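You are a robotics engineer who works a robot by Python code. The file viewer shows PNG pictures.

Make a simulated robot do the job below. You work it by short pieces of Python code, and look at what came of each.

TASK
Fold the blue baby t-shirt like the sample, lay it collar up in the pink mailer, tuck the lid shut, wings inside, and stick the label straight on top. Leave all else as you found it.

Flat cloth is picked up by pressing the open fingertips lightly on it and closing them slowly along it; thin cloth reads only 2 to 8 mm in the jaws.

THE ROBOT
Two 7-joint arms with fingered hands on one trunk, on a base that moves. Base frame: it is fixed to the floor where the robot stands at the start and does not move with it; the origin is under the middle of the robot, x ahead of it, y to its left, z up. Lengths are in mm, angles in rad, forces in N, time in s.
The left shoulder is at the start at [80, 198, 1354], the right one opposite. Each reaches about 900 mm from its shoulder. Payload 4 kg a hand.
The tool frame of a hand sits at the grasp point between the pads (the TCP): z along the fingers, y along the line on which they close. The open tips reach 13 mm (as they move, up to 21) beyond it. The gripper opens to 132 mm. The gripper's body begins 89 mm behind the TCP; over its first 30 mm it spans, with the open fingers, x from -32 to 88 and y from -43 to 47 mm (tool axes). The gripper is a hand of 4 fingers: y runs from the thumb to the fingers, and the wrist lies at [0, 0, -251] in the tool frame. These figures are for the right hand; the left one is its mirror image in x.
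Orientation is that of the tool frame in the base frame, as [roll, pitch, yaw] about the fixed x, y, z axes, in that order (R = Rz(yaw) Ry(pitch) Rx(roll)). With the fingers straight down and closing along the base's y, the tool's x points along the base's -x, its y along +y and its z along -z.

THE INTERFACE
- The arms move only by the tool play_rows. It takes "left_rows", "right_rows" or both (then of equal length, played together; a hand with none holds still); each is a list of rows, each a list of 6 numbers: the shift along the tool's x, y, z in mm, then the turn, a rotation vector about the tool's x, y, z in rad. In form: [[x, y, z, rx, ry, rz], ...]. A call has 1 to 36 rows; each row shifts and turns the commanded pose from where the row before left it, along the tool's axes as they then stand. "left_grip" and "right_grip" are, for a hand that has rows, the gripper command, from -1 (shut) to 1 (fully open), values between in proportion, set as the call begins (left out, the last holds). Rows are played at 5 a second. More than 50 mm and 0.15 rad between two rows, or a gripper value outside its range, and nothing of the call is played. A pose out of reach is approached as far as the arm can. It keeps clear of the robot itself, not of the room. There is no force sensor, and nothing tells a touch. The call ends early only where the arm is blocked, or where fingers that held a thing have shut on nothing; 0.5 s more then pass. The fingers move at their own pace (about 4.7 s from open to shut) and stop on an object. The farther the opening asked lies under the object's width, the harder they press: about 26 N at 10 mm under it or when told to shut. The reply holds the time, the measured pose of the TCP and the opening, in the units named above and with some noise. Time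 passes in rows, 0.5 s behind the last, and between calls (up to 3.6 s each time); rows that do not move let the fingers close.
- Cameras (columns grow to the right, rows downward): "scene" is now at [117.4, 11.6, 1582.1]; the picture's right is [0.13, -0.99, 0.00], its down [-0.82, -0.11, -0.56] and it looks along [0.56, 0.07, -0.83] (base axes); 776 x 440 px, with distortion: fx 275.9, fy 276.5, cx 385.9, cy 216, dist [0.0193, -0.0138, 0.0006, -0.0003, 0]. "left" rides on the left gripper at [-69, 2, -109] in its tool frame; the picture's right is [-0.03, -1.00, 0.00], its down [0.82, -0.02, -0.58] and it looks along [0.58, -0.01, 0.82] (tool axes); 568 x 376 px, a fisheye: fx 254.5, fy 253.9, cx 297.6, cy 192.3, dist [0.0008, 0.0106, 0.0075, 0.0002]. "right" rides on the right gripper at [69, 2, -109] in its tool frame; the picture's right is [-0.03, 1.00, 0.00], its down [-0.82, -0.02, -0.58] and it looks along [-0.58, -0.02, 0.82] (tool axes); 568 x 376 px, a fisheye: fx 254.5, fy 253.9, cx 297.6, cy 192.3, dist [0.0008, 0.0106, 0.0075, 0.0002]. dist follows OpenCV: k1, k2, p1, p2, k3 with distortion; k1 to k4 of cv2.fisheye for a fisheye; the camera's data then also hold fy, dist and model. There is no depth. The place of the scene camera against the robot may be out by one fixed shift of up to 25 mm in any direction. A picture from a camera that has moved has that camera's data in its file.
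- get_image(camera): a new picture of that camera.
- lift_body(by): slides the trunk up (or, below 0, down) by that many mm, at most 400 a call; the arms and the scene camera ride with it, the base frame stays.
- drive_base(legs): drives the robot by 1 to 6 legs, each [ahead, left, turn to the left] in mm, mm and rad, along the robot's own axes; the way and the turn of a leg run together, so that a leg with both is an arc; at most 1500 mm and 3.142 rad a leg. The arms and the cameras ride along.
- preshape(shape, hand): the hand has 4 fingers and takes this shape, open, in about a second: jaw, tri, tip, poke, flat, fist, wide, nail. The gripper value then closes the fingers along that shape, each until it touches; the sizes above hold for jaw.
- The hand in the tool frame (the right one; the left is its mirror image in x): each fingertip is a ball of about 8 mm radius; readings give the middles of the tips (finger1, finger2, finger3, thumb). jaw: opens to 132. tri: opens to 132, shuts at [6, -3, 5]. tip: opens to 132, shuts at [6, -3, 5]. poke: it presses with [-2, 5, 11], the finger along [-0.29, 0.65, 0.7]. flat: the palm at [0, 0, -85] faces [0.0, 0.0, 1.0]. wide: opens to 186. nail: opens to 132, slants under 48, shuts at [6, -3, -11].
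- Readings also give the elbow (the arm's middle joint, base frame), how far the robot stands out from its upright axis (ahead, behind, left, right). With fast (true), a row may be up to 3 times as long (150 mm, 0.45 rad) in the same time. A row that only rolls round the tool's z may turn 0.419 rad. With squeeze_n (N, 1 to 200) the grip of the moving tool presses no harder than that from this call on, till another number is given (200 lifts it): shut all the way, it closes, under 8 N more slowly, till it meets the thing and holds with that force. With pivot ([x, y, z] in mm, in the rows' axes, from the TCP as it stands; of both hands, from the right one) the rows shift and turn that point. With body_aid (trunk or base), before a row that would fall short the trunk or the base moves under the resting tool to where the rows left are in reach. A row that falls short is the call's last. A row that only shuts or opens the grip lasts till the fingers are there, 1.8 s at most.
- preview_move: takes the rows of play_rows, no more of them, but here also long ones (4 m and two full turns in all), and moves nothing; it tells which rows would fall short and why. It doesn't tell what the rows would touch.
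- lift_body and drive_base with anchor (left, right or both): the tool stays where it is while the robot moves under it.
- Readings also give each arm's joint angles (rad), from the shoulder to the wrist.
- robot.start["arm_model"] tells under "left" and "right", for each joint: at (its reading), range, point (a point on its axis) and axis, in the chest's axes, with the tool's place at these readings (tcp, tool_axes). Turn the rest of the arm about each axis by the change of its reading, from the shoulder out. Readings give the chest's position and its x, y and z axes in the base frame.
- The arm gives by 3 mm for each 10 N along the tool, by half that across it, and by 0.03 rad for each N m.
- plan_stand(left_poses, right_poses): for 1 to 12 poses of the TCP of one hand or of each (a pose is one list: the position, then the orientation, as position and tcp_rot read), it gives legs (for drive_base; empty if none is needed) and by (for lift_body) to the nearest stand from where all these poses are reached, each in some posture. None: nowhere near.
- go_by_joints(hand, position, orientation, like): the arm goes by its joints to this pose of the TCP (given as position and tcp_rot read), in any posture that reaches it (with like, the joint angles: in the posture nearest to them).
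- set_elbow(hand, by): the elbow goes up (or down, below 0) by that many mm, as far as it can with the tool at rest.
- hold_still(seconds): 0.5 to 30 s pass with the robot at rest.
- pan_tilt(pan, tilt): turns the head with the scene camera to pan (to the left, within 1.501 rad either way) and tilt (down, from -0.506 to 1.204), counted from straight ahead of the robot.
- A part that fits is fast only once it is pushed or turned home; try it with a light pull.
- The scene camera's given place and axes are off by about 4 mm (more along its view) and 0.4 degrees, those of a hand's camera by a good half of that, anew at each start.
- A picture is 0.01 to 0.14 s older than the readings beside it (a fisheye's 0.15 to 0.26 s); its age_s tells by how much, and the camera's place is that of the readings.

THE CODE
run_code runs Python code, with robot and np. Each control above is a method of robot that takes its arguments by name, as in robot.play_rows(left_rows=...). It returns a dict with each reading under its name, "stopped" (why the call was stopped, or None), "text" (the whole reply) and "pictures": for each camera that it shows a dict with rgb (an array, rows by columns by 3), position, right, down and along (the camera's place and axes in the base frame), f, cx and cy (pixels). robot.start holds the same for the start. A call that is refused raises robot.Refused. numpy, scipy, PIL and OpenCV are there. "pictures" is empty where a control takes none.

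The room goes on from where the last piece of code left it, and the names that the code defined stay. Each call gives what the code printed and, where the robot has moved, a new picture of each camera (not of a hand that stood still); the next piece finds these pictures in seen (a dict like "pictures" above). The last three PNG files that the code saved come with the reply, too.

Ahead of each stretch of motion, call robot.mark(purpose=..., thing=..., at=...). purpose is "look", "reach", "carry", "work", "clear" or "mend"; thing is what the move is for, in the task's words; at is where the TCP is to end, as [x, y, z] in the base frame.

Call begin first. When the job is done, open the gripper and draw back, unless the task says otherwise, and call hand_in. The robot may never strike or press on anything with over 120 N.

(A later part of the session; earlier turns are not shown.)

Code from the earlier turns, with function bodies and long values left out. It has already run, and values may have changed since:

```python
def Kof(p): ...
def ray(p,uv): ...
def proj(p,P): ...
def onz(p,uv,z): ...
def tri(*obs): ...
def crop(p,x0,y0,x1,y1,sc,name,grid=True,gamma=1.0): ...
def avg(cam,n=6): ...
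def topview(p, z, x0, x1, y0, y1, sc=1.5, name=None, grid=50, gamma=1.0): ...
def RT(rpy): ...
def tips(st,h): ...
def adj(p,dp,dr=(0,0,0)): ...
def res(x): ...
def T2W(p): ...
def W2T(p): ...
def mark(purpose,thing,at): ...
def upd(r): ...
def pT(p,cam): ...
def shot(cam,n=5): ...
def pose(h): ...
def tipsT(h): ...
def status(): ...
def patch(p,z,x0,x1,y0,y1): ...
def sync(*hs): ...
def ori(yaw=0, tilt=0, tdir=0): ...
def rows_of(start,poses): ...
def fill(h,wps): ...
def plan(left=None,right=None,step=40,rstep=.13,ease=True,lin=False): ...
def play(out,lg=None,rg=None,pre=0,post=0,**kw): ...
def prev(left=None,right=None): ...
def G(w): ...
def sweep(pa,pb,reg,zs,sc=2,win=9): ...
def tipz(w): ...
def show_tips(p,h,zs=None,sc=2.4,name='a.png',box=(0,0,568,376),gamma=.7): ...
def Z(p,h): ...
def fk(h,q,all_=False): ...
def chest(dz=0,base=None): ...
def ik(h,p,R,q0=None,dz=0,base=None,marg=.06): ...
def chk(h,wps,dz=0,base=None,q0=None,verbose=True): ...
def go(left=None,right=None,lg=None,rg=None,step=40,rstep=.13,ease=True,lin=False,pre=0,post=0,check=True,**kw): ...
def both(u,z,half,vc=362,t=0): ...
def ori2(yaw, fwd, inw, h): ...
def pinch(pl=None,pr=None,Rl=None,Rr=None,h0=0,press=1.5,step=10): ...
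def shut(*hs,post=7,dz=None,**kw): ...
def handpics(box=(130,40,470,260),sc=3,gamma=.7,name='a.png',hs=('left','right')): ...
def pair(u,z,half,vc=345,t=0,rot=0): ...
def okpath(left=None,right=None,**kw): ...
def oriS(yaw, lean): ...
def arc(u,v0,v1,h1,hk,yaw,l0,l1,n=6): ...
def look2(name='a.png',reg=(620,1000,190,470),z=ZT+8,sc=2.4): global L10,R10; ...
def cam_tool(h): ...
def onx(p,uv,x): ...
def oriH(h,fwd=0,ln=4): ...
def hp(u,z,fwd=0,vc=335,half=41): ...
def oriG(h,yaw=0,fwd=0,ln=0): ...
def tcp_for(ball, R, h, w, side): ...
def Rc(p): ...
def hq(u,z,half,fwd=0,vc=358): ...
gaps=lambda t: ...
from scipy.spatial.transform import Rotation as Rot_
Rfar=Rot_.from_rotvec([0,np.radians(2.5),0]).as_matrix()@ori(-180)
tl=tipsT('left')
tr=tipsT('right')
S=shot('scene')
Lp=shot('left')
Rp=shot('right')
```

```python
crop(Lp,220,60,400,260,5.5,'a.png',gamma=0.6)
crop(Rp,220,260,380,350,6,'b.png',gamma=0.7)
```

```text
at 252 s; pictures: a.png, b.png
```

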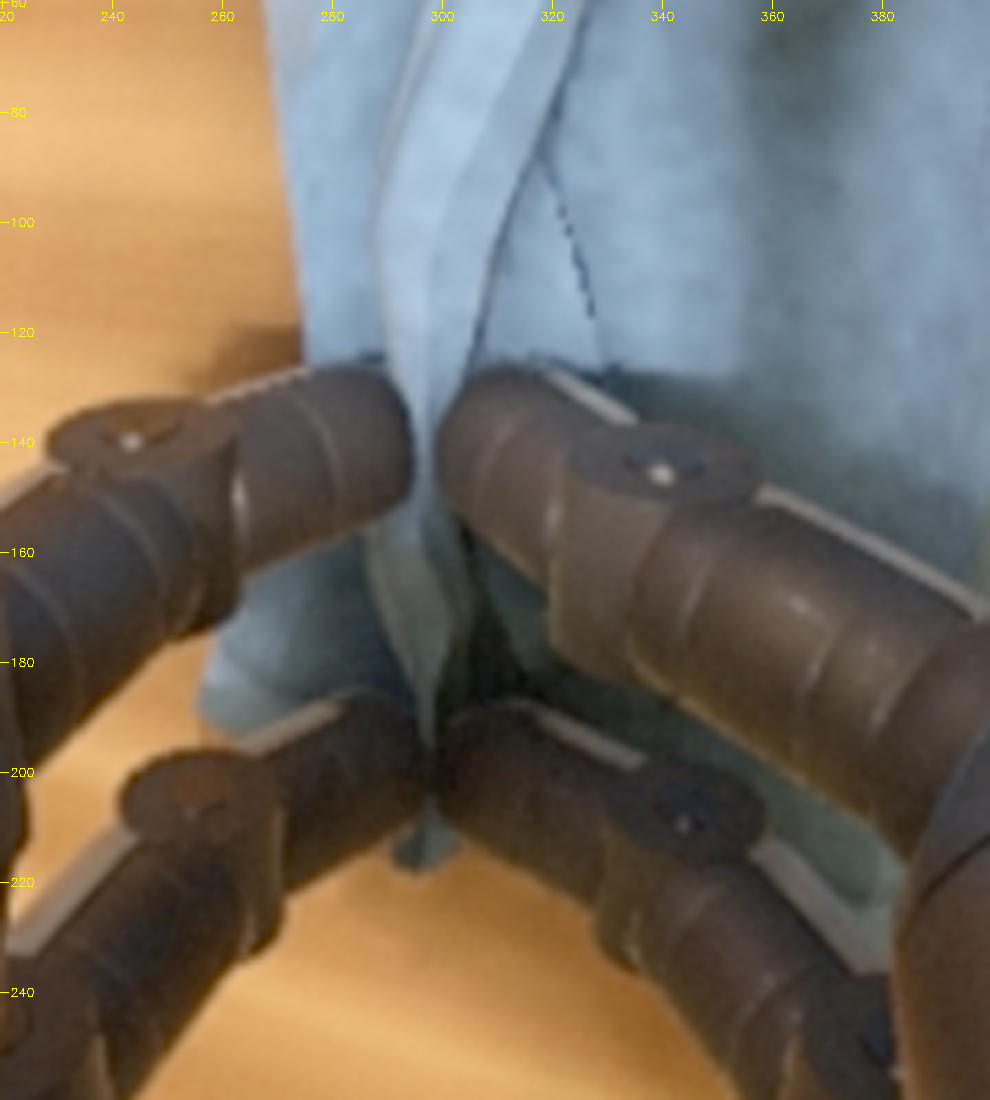

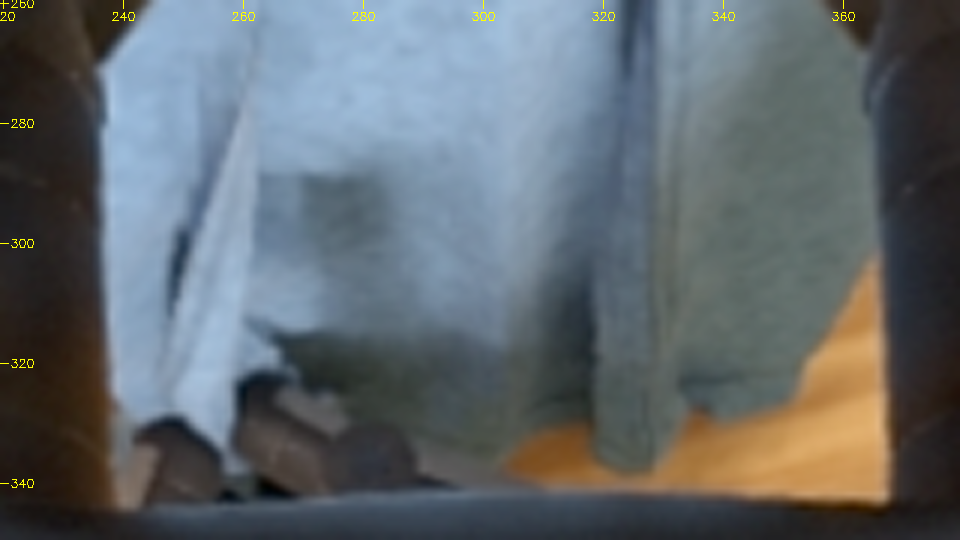

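```python
mark('work','right side of the blue t-shirt (fold)',(912,300,826))
go(left=[((912.5,300,826),oriS(-180,-20))],right=[((714,335,827),oriS(0,14))],rg=G(30),step=2.0,ease=False,post=1,check=False)
print(tipsT('right'))
mark('clear','right sleeve of the blue t-shirt',(790,235,870))
go(right=[((714,346,827.5),oriS(0,16)),((714,356,832),oriS(0,18)),((715,355,855),oriS(0,18))],step=10,ease=False)
status()
S=shot('scene'); Lp=shot('left'); Rp=shot('right')
topview(Rp,811,590,860,220,440,sc=3.5,name='b.png',grid=20,gamma=0.6)
crop(Lp,200,40,420,260,4.5,'a.png',gamma=0.6)
```

```text
left [911.9 300.2 826.3] err [-0.6  0.2  0.3] rot err 0.002 w 0.0
right [713.8 333.9 827.1] err [-0.2 -1.1  0.1] rot err 0.004 w 25.4
[[696.  353.1 827.5]
 [731.2 353.8 828.2]
 [732.2 317.7 818.4]
 [696.2 316.5 818.3]]
right [714.9 353.9 854.5] err [-0.1 -1.1 -0.5] rot err 0.006 w 30.8
left [911.9 300.1 826.3] x [1.0, 0.0, 0.0] z [0.0, -0.34, -0.94] w 0.0 jaw q [-0.31, 0.15, 0.74, 0.81, 0.95, -1.92, -0.61]
right [714.9 353.9 854.5] x [-1.0, 0.0, -0.0] z [0.01, 0.31, -0.95] w 30.8 jaw q [-0.48, -0.19, 0.25, 2.03, 2.47, 2.48, 1.2]
base [369.8 337.6] -0.003 chest z 1305.6 t 255.3
at 255 s; pictures: scene, right, left, b.png, a.png
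```

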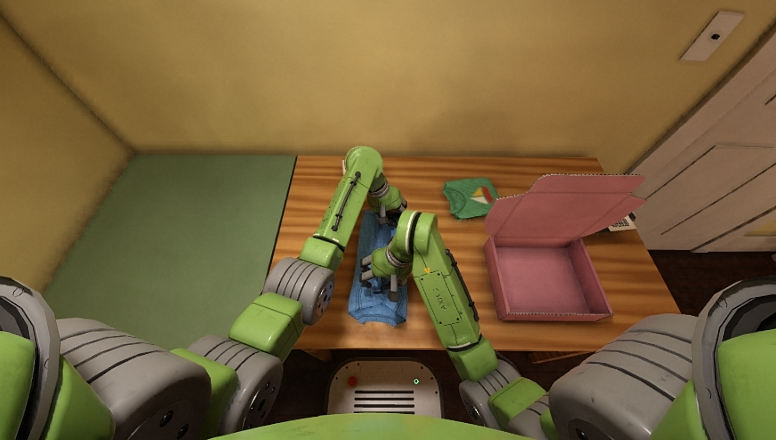

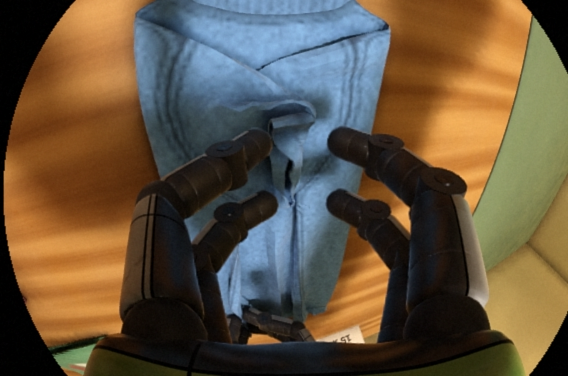

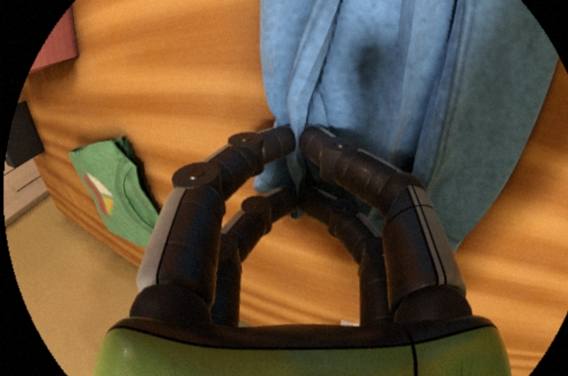

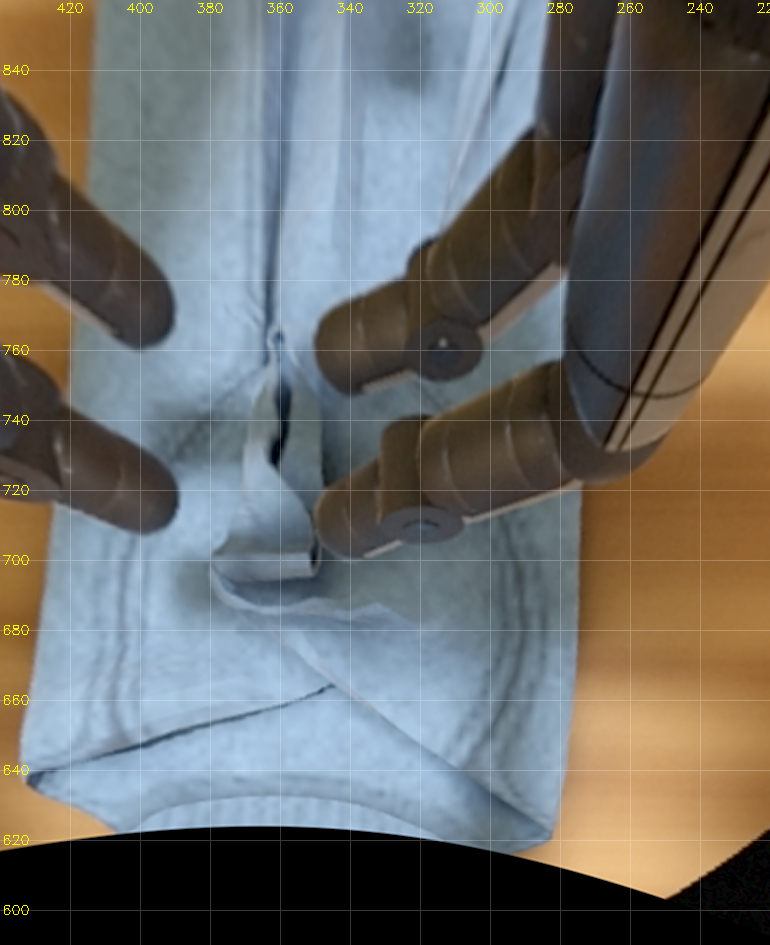

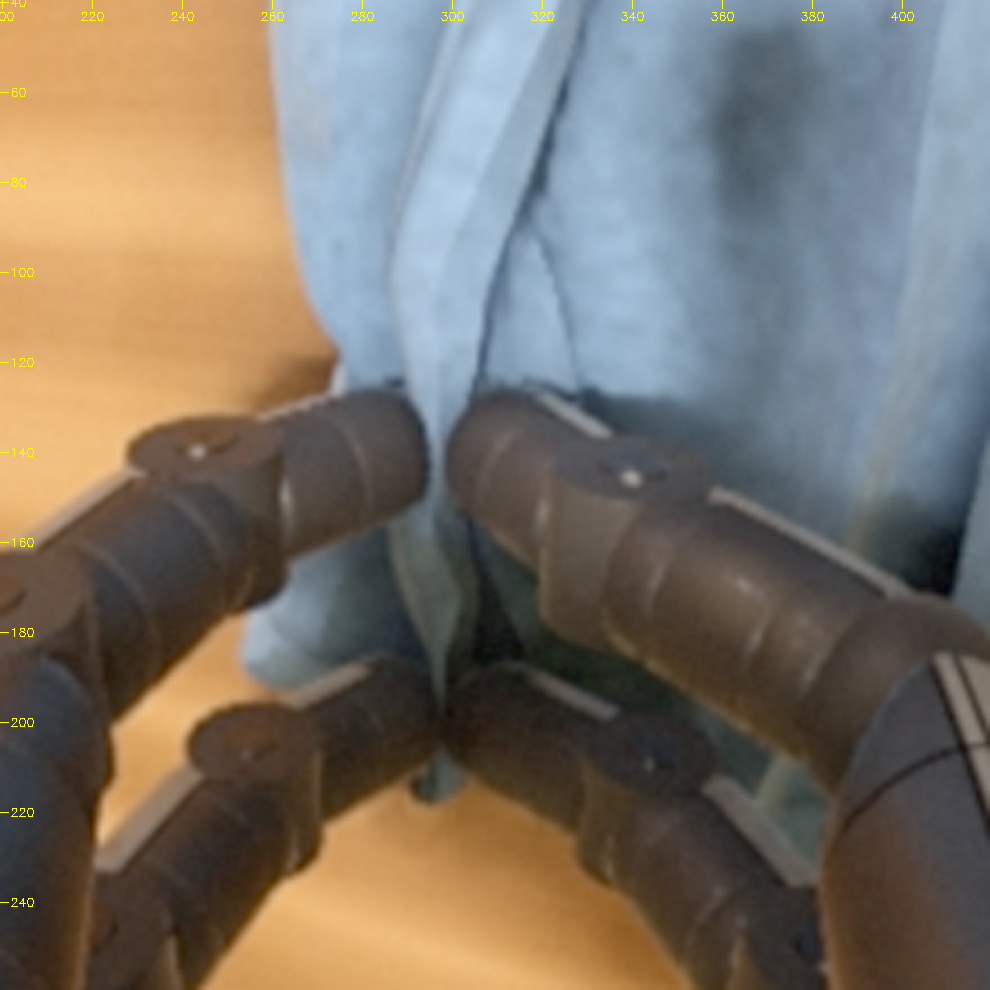

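```python
mark('clear','right hem corner of the blue t-shirt',(912,296,828))
go(left=[((912.5,297,827),oriS(-180,-16)),((912.5,295,828),oriS(-180,-10))],right=[((735,290,872),oriG('right',0,0,0) if False else oriS(0,10)),((770,215,880),ori(25))],lg=G(28),step=22,post=2)
status(); print(tipsT('left'))
S=shot('scene'); Lp=shot('left'); Rp=shot('right')
topview(S,810,560,1020,150,520,sc=2,name='a.png',grid=50,gamma=0.8)
crop(Lp,200,20,500,280,3.5,'b.png',gamma=0.6)
```

```text
left [912.2 294.3 828.4] err [-0.3 -0.7  0.4] rot err 0.003 w 27.3
right [769.7 214.5 879.8] err [-0.3 -0.5 -0.2] rot err 0.005 w 31.3
left [912.2 294.3 828.4] x [1.0, 0.0, -0.0] z [-0.0, -0.18, -0.98] w 27.3 jaw q [-0.4, 0.22, 0.73, 0.74, 0.82, -1.99, -0.5]
right [769.7 214.5 879.8] x [-0.91, -0.42, -0.0] z [0.0, 0.0, -1.0] w 31.3 jaw q [-0.22, -0.44, 0.94, 1.56, 1.9, 2.8, 0.12]
base [369.8 337.6] -0.003 chest z 1305.6 t 258.1
[[894.5 271.8 827.3]
 [930.5 271.7 827.8]
 [929.2 315.1 818.9]
 [893.4 313.5 820.2]]
at 258 s; pictures: scene, right, left, a.png, b.png
```

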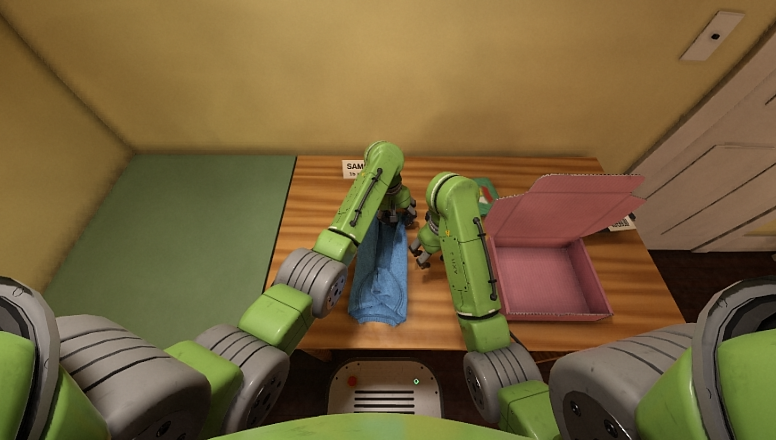

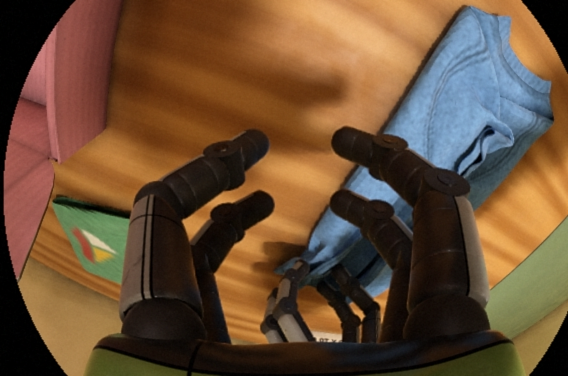

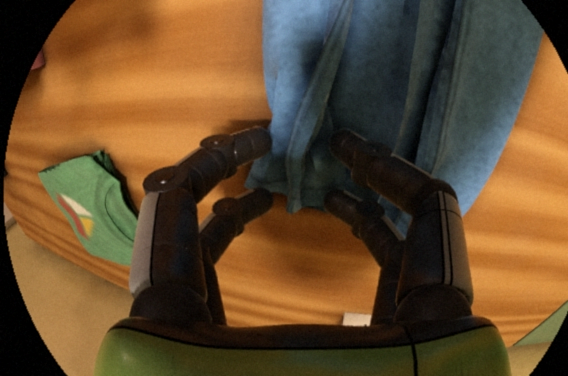

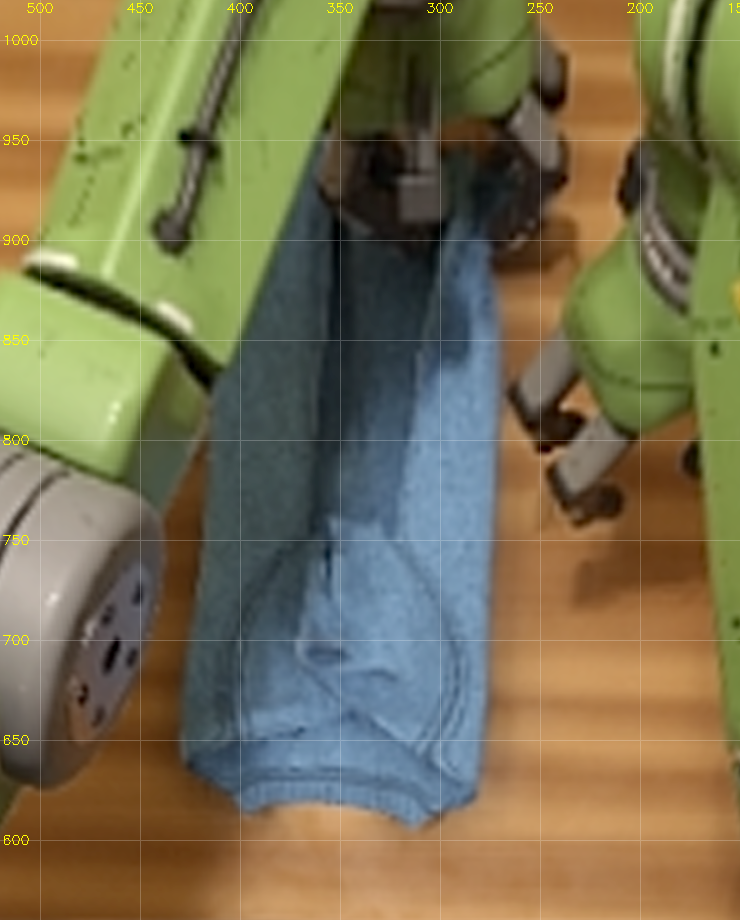

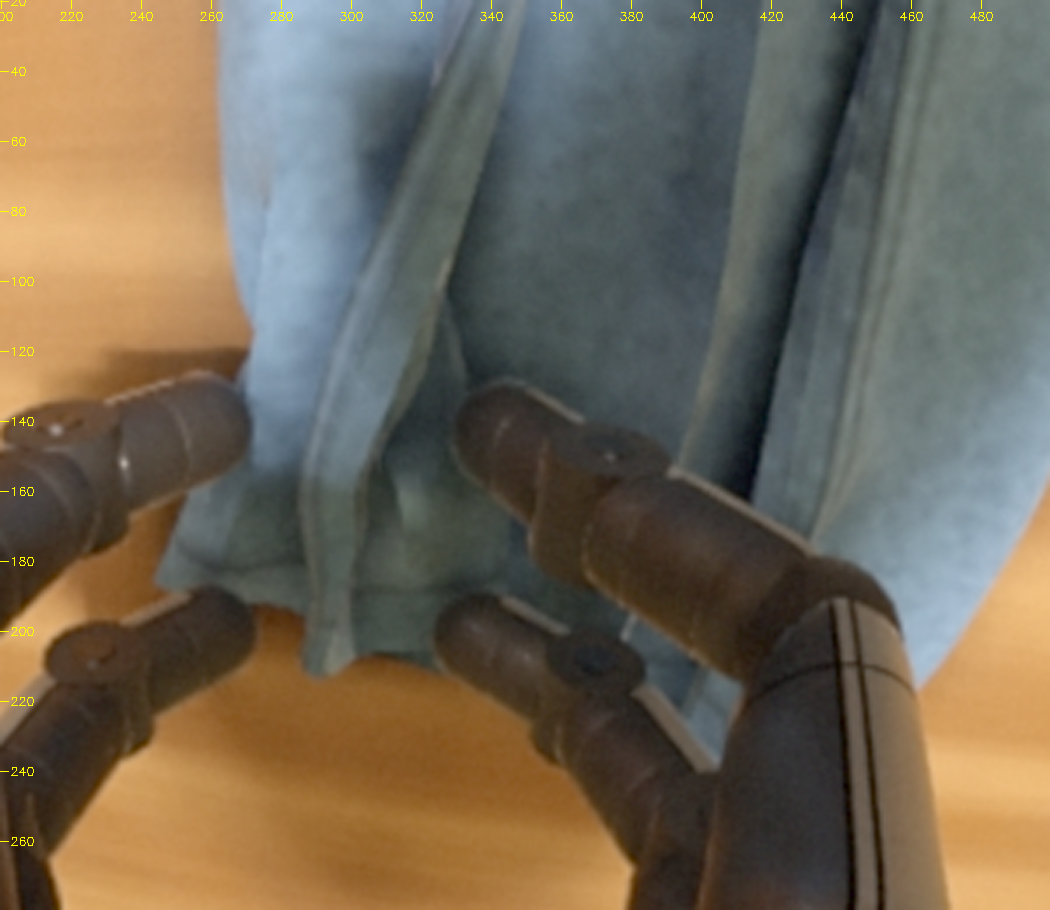

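```python
mark('work','right flap of the blue t-shirt (smooth)',(912,335,830))
go(left=[((912,297,830),oriS(-180,8)),((912,315,830),oriS(-180,10)),((912,336,831),oriS(-180,10)),((913,348,858),oriS(-180,4))],step=12)
Lp=shot('left')
mark('reach','hem of the blue t-shirt',(935,335,850))
a,b=hp(935,856,0,333)
go(left=[((922,385,868),ori(-225)),a],right=[((860,225,880),ori(60)),b],lg=G(31),rg=G(31))
status()
S=shot('scene'); Lp2=shot('left'); Rp=shot('right')
topview(S,810,560,1020,150,520,sc=2,name='a.png',grid=50,gamma=0.8)
topview(Lp2,809,840,990,240,440,sc=3.5,name='b.png',grid=20,gamma=0.6)
topview(Rp,809,840,990,240,440,sc=3.5,name='c.png',grid=20,gamma=0.6)
```

```text
left [912.4 347.6 858.9] err [-0.6 -0.4  0.9] rot err 0.005 w 27.3
left [934.9 374.5 856.7] err [-0.1  0.5  0.7] rot err 0.001 w 30.2
right [935.1 291.7 856.7] err [ 0.1 -0.3  0.7] rot err 0.006 w 32.4
left [934.9 374.5 856.7] x [-0.0, -1.0, 0.07] z [0.0, -0.07, -1.0] w 30.2 jaw q [-0.29, 0.29, 0.59, 0.94, 0.88, -2.25, -2.03]
right [935.1 291.7 856.7] x [-0.01, -1.0, -0.07] z [-0.0, 0.07, -1.0] w 32.4 jaw q [-0.27, 0.25, 0.68, 0.87, 2.41, 2.23, -0.5]
base [369.8 337.6] -0.003 chest z 1309.6 t 263.9
at 264 s; pictures: scene, right, left, a.png, b.png, c.png
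```

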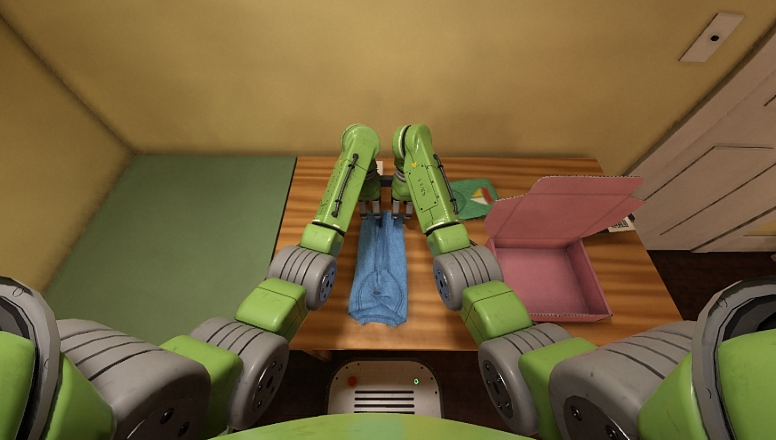

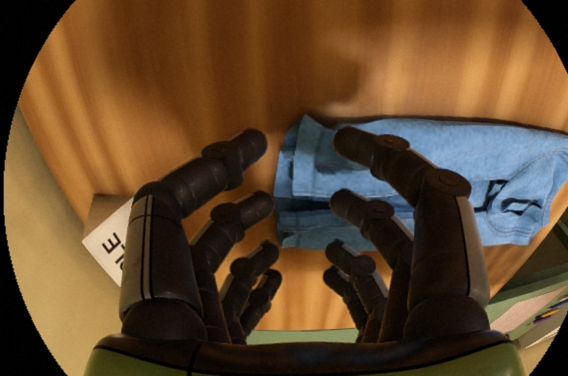

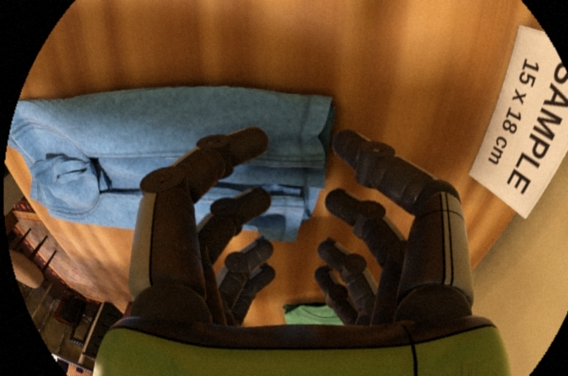

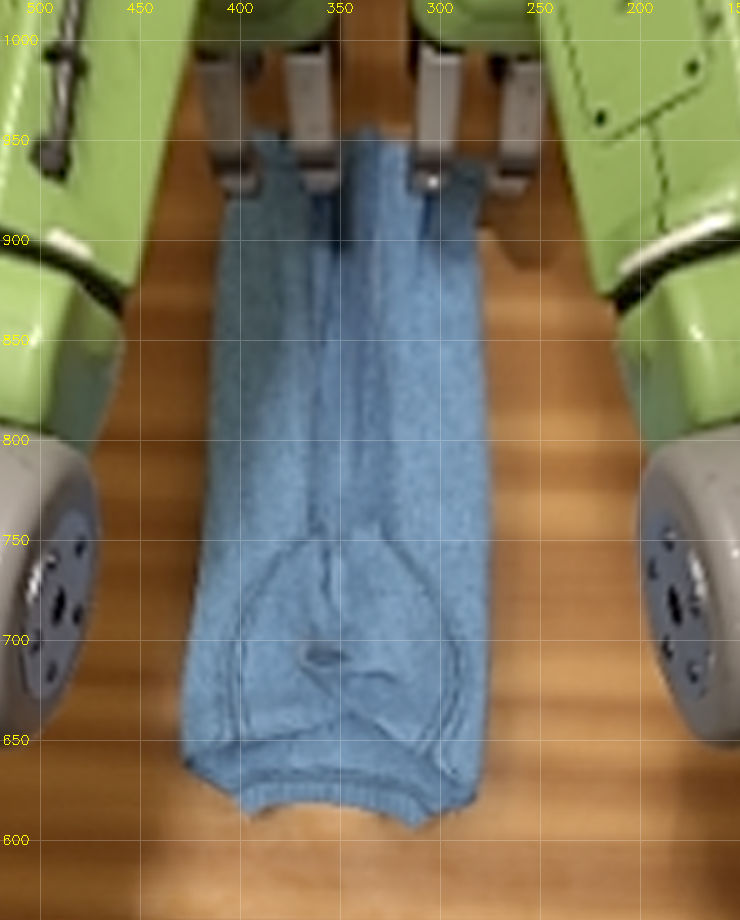

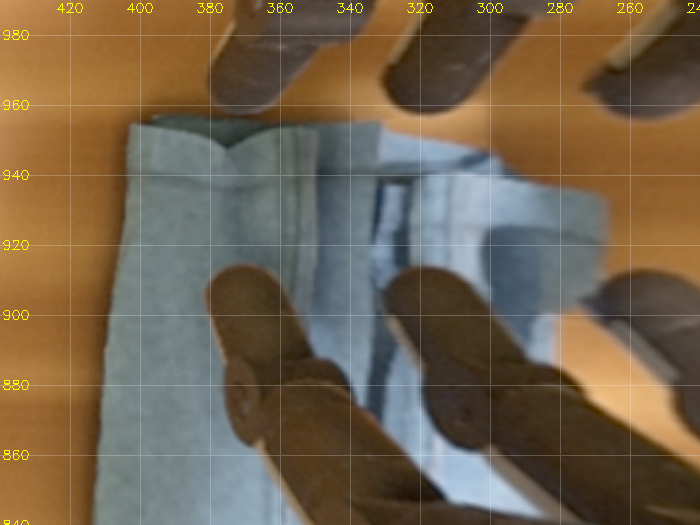

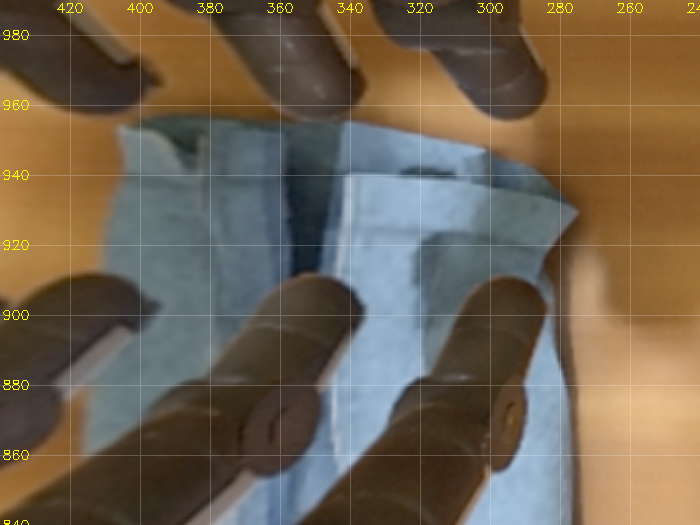

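```python
def h2(ul,ur,z,fwd=0,vc=342,half=38,ln=5,yaw=0,zr=None):
    Rz=Rot_.from_rotvec([0,0,np.radians(yaw)]).as_matrix()
    return ((np.array([ul,vc+half,z],float),Rz@oriH('left',fwd,ln)),(np.array([ur,vc-half,z if zr is None else zr],float),Rz@oriH('right',fwd,ln)))
def go2(ws,**k):
    return go(left=[w[0] for w in ws],right=[w[1] for w in ws],**k)
def ok2(ws,**k):
    return okpath(left=[w[0] for w in ws],right=[w[1] for w in ws],**k)
fold=[]
for s in np.linspace(0,1,9)[1:]:
    c=(1-np.cos(np.pi*s))/2
    c=0.65*c+0.35*s
    z=815+92*np.sin(np.pi*s)**0.8+17*s
    fold.append(h2(927+(664-927)*c,914+(662-914)*c,z,20*min(1,s*1.5),342+9.5*c,38,5,-3*c))
for w in fold: print(w[0][0].round(0),w[1][0].round(0))
print(ok2([h2(941.5,932,826),h2(941.5,932,814.5),h2(927,914,814.5)]+fold))
print(ok2([h2(941.5,932,826),h2(941.5,932,814.5),h2(927,914,814.5)]+fold+[h2(635,632,826,5,352,38,5,-3)]))
```

```text
[909. 381. 860.] [897. 305. 860.]
[879. 382. 889.] [868. 306. 889.]
[840. 383. 908.] [830. 307. 908.]
[796. 385. 916.] [788. 309. 916.]
[751. 386. 912.] [746. 310. 912.]
[712. 388. 897.] [708. 312. 897.]
[682. 389. 873.] [679. 313. 873.]
[664. 390. 832.] [662. 314. 832.]
(True, 'every row is in reach\nleft fingertips at the last pose, as now bent (base frame): [[683.0, 339.0, 818.0], [678.0, 304.0, 821.0], [720.0, 297.0, 836.0], [728.0, 333.0, 834.0]]\nright fingertips at the last pose, as now bent (base frame): [[669.0, 229.0, 818.0], [673.0, 265.0, 821.0], [716.0, 258.0, 836.0], [712.0, 222.0, 834.0]]')
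(True, 'every row is in reach\nleft fingertips at the last pose, as now bent (base frame): [[651.0, 343.0, 818.0], [646.0, 307.0, 821.0], [692.0, 300.0, 824.0], [699.0, 337.0, 822.0]]\nright fingertips at the last pose, as now bent (base frame): [[636.0, 233.0, 817.0], [642.0, 269.0, 820.0], [687.0, 262.0, 825.0], [682.0, 226.0, 821.0]]')
at 264 s; pictures: scene
```

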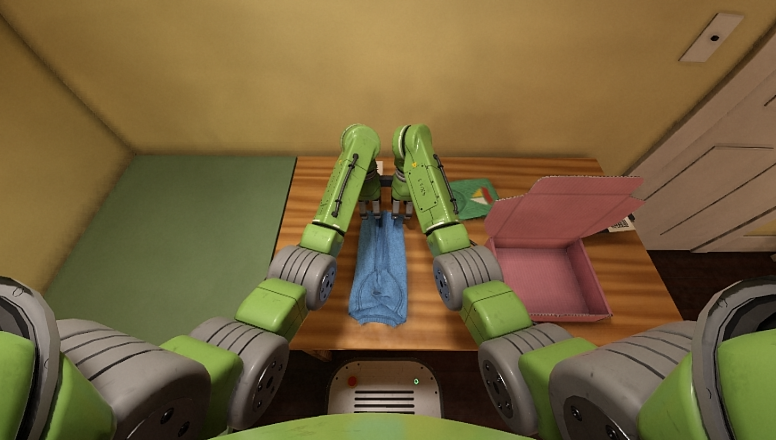

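```python
mark('reach','hem of the blue t-shirt',(927,380,815))
go2([h2(941,932,828),h2(941.5,932,814.2)],lg=G(30),rg=G(36),step=16)
go2([h2(926.5,914.5,814.2)],lg=-1,rg=-1,step=2.9,ease=False,post=4,check=False)
tl=tipsT('left'); tr=tipsT('right'); print(tl,tr,gaps(tl),gaps(tr))
handpics(box=(130,40,470,300),sc=2.8)
```

```text
left [941.7 380.3 817.6] err [0.2 0.3 3.4] rot err 0.006 w 29.4
right [931.9 304.3 817. ] err [-0.1  0.3  2.8] rot err 0.008 w 37.5
left [928.  380.1 817. ] err [1.5 0.1 2.8] rot err 0.004 w 0.0
right [916.1 304.2 817.5] err [1.6 0.2 3.3] rot err 0.010 w 0.0
[[919.2 398.  810.9]
 [920.  361.7 812.2]
 [936.6 361.8 811.7]
 [934.5 398.7 809.4]] [[906.7 287.  811. ]
 [911.4 322.8 812.9]
 [926.  322.4 812.8]
 [922.2 285.1 809.7]] (15.4, 16.6) (15.7, 14.6)
at 267 s; pictures: scene, right, left, a.png
```

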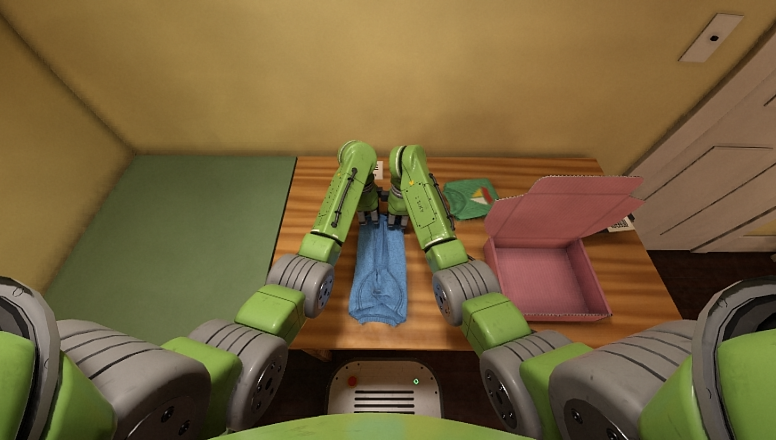

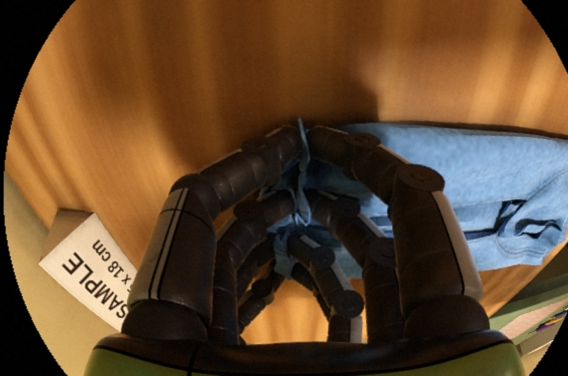

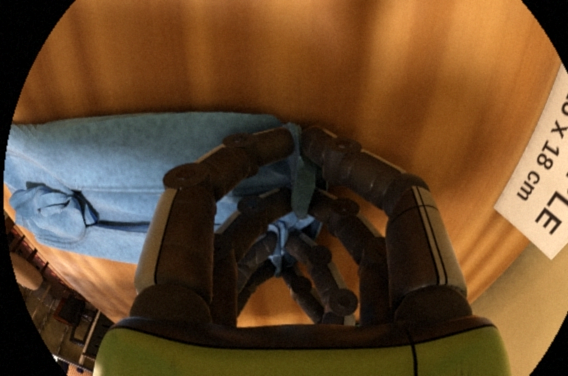

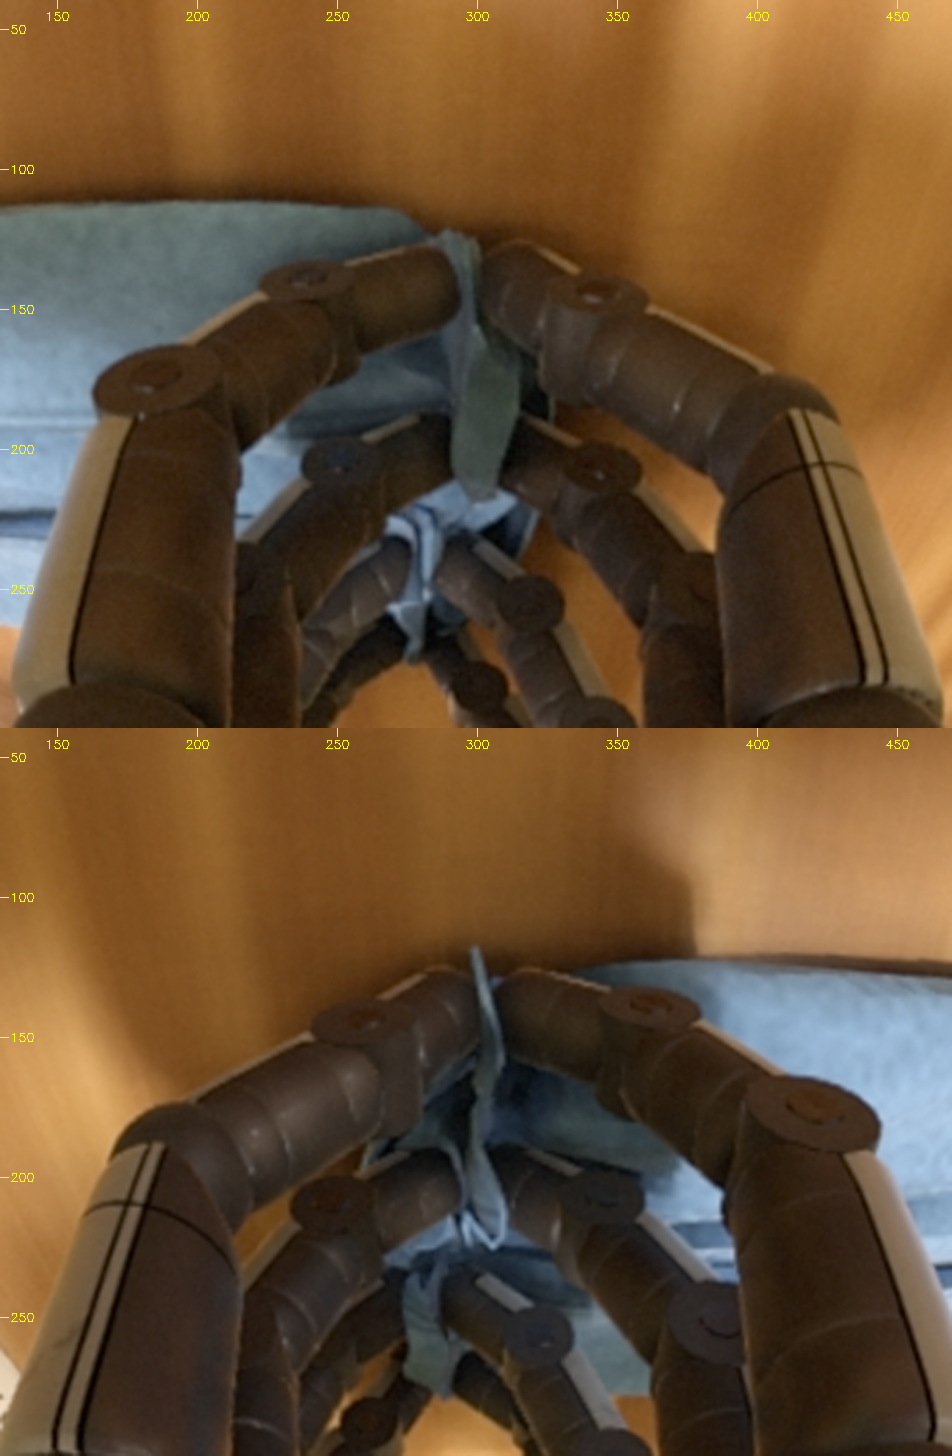

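```python
mark('work','hem of the blue t-shirt (fold up to the shoulders)',(664,390,832))
go2(fold[:4],step=28)
tl=tipsT('left'); tr=tipsT('right'); print(gaps(tl),gaps(tr))
handpics(box=(60,40,540,340),sc=2.2)
S=shot('scene'); topview(S,810,560,1020,150,520,sc=2,name='b.png',grid=50,gamma=0.8)
```

```text
left [795.6 383.7 916.3] err [ 0.1 -1.   0.8] rot err 0.002 w 0.0
right [788.  308.4 915.2] err [-0.  -0.4 -0.3] rot err 0.003 w 0.0
(15.3, 16.6) (15.7, 16.2)
at 272 s; pictures: scene, right, left, a.png, b.png
```

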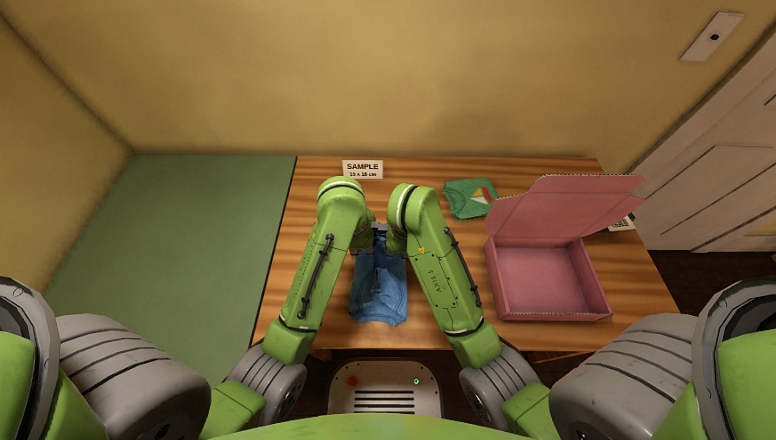

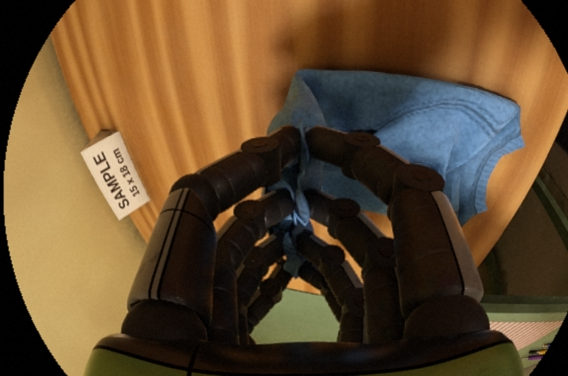

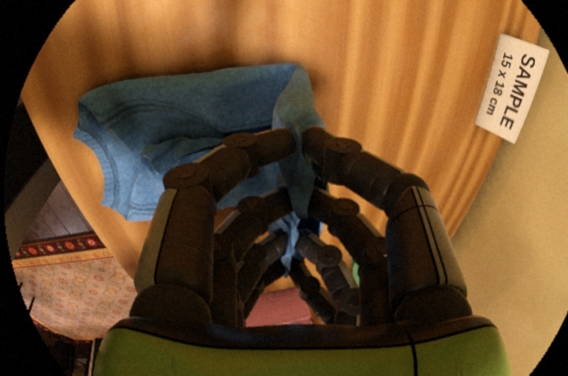

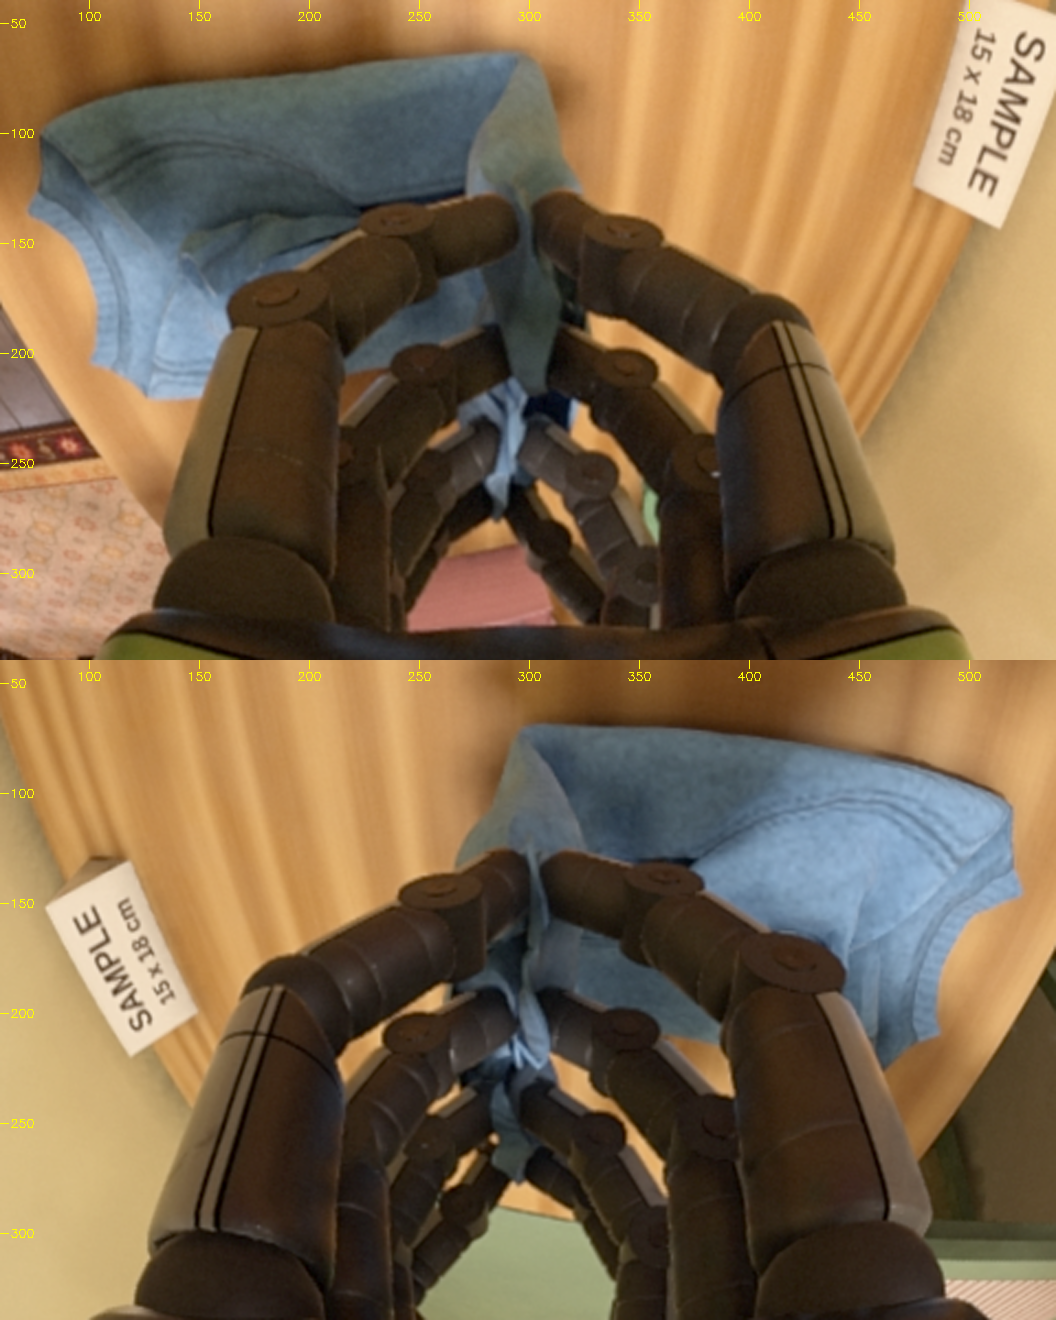

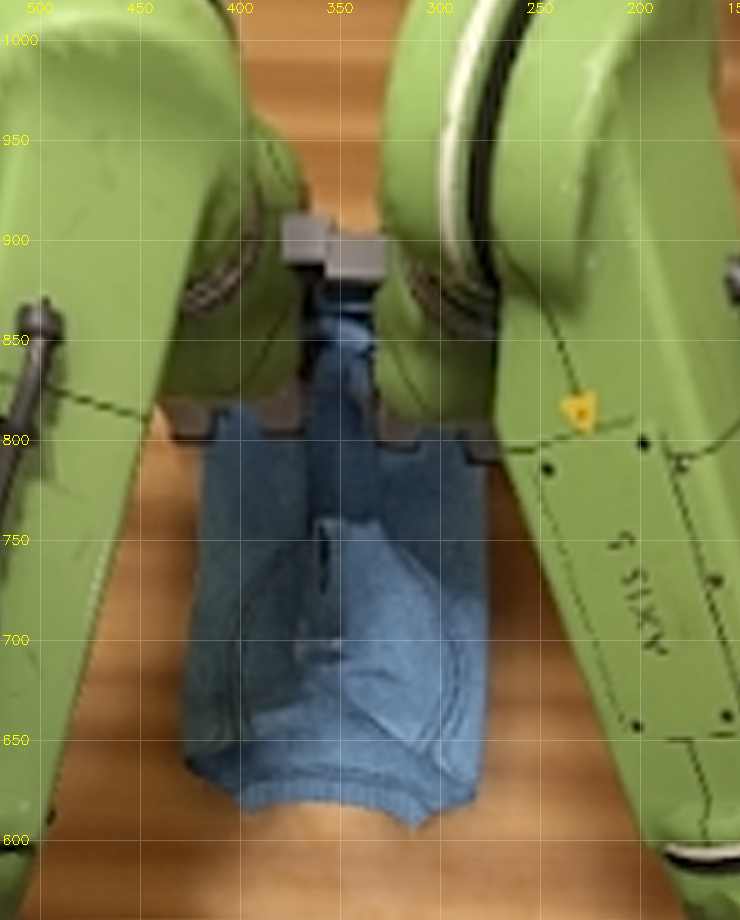

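```python
go2(fold[4:],step=25)
status()
tl=tipsT('left'); tr=tipsT('right'); print(tl,tr,gaps(tl),gaps(tr))
S=shot('scene'); Lp=shot('left'); Rp=shot('right')
topview(S,815,560,860,220,480,sc=3,name='a.png',grid=20,gamma=0.8)
topview(Lp,815,580,820,260,460,sc=3.5,name='b.png',grid=20,gamma=0.6)
topview(Rp,815,580,820,240,440,sc=3.5,name='c.png',grid=20,gamma=0.6)
```

```text
left [664.7 388.9 831.7] err [ 0.7 -0.6 -0.3] rot err 0.005 w 0.0
right [661.5 313.4 832.2] err [-0.5 -0.1  0.2] rot err 0.003 w 0.0
left [664.7 388.9 831.7] x [-0.08, -0.99, 0.08] z [0.34, -0.11, -0.93] w 0.0 jaw q [-0.74, -0.81, 0.58, 2.08, 0.43, -1.83, -1.91]
right [661.5 313.4 832.2] x [-0.02, -1.0, -0.08] z [0.34, 0.07, -0.94] w 0.0 jaw q [-0.88, -0.75, 0.61, 2.01, 2.29, 1.93, 0.26]
base [369.8 337.6] -0.003 chest z 1306.6 t 278.6
[[659.4 406.8 823.2]
 [657.9 370.8 824.6]
 [673.6 370.1 829.8]
 [674.4 406.9 826.7]] [[653.9 296.6 822.9]
 [659.5 332.1 826.4]
 [675.1 331.3 830.4]
 [668.9 293.9 826.8]] (15.3, 16.6) (15.7, 16.2)
at 280 s; pictures: scene, right, left, a.png, b.png, c.png
```

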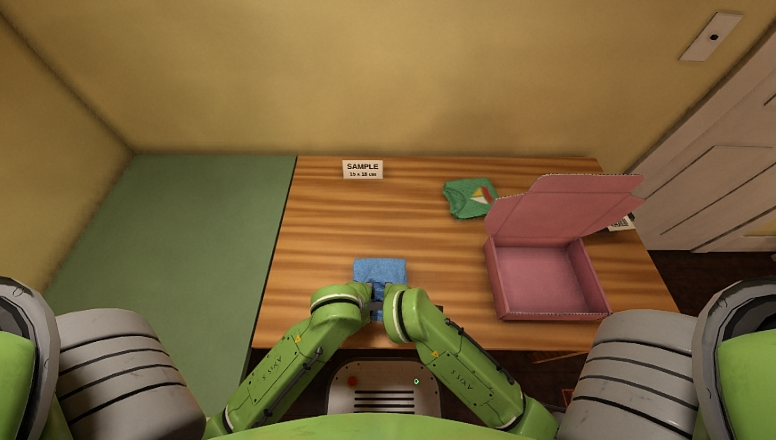

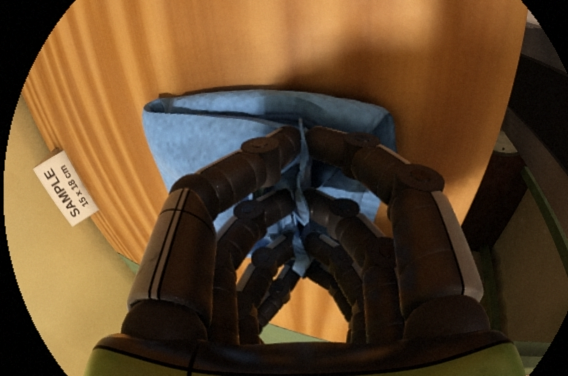

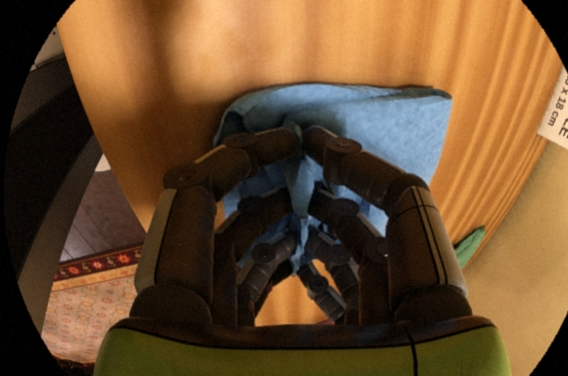

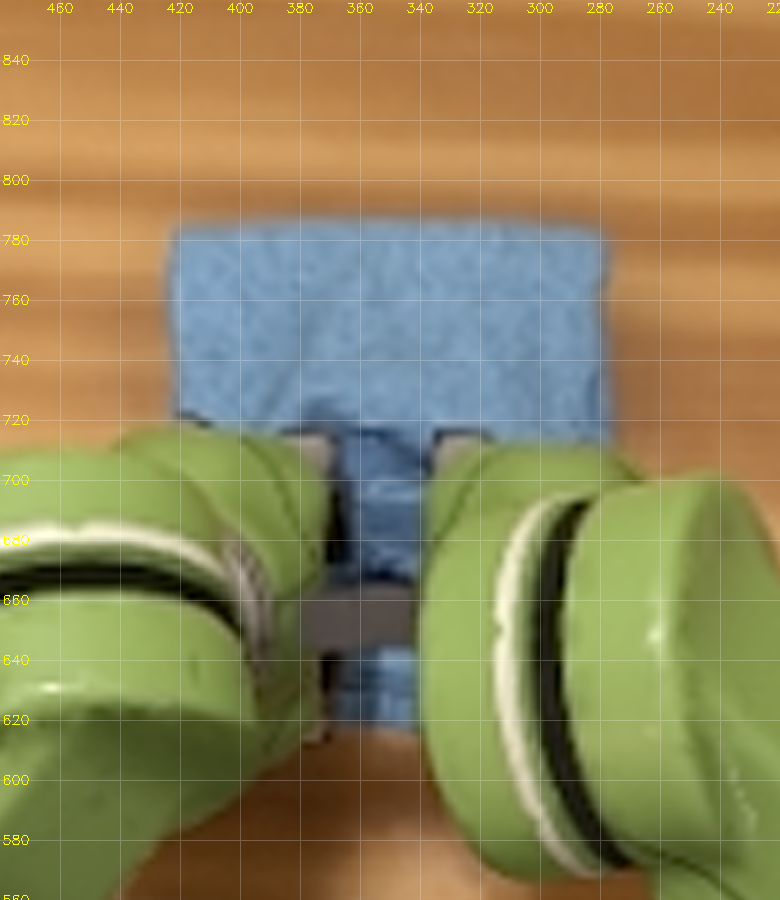

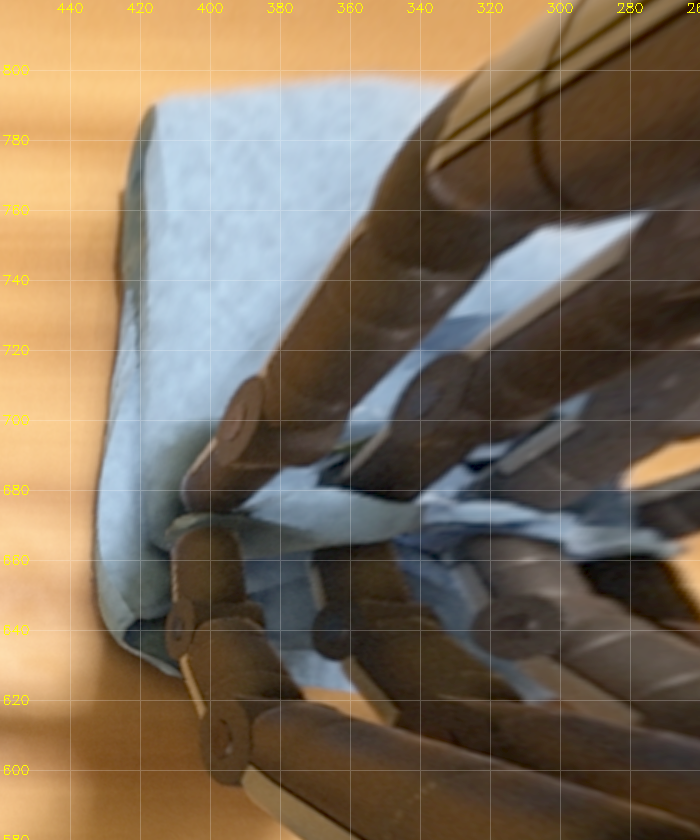

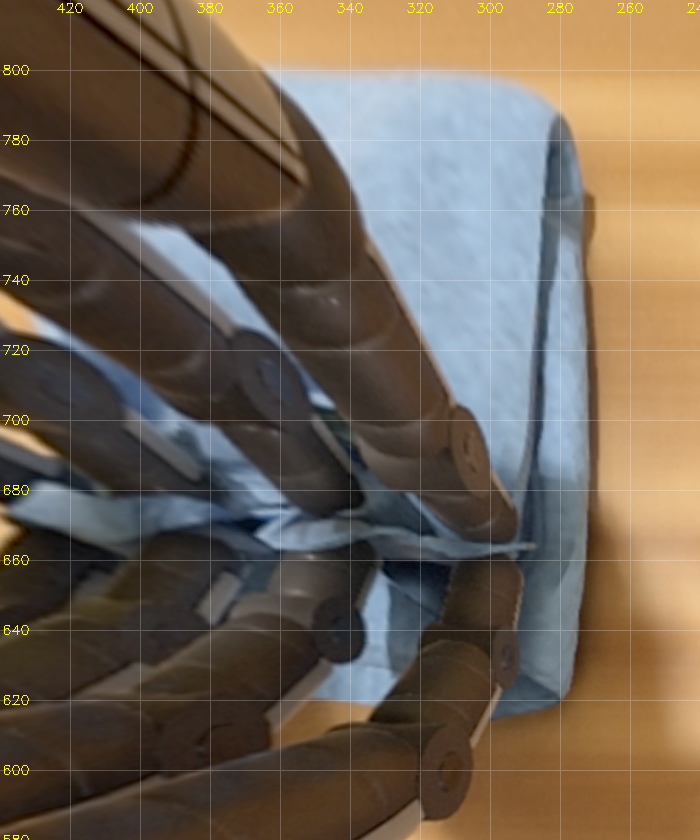

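```python
crop(Lp,220,100,400,300,5,'a.png',gamma=0.55)
crop(Rp,200,100,380,300,5,'b.png',gamma=0.55)
crop(S,350,250,410,330,12,'c.png',gamma=0.7,grid=False)
```

```text
at 280 s; pictures: a.png, b.png, c.png
```

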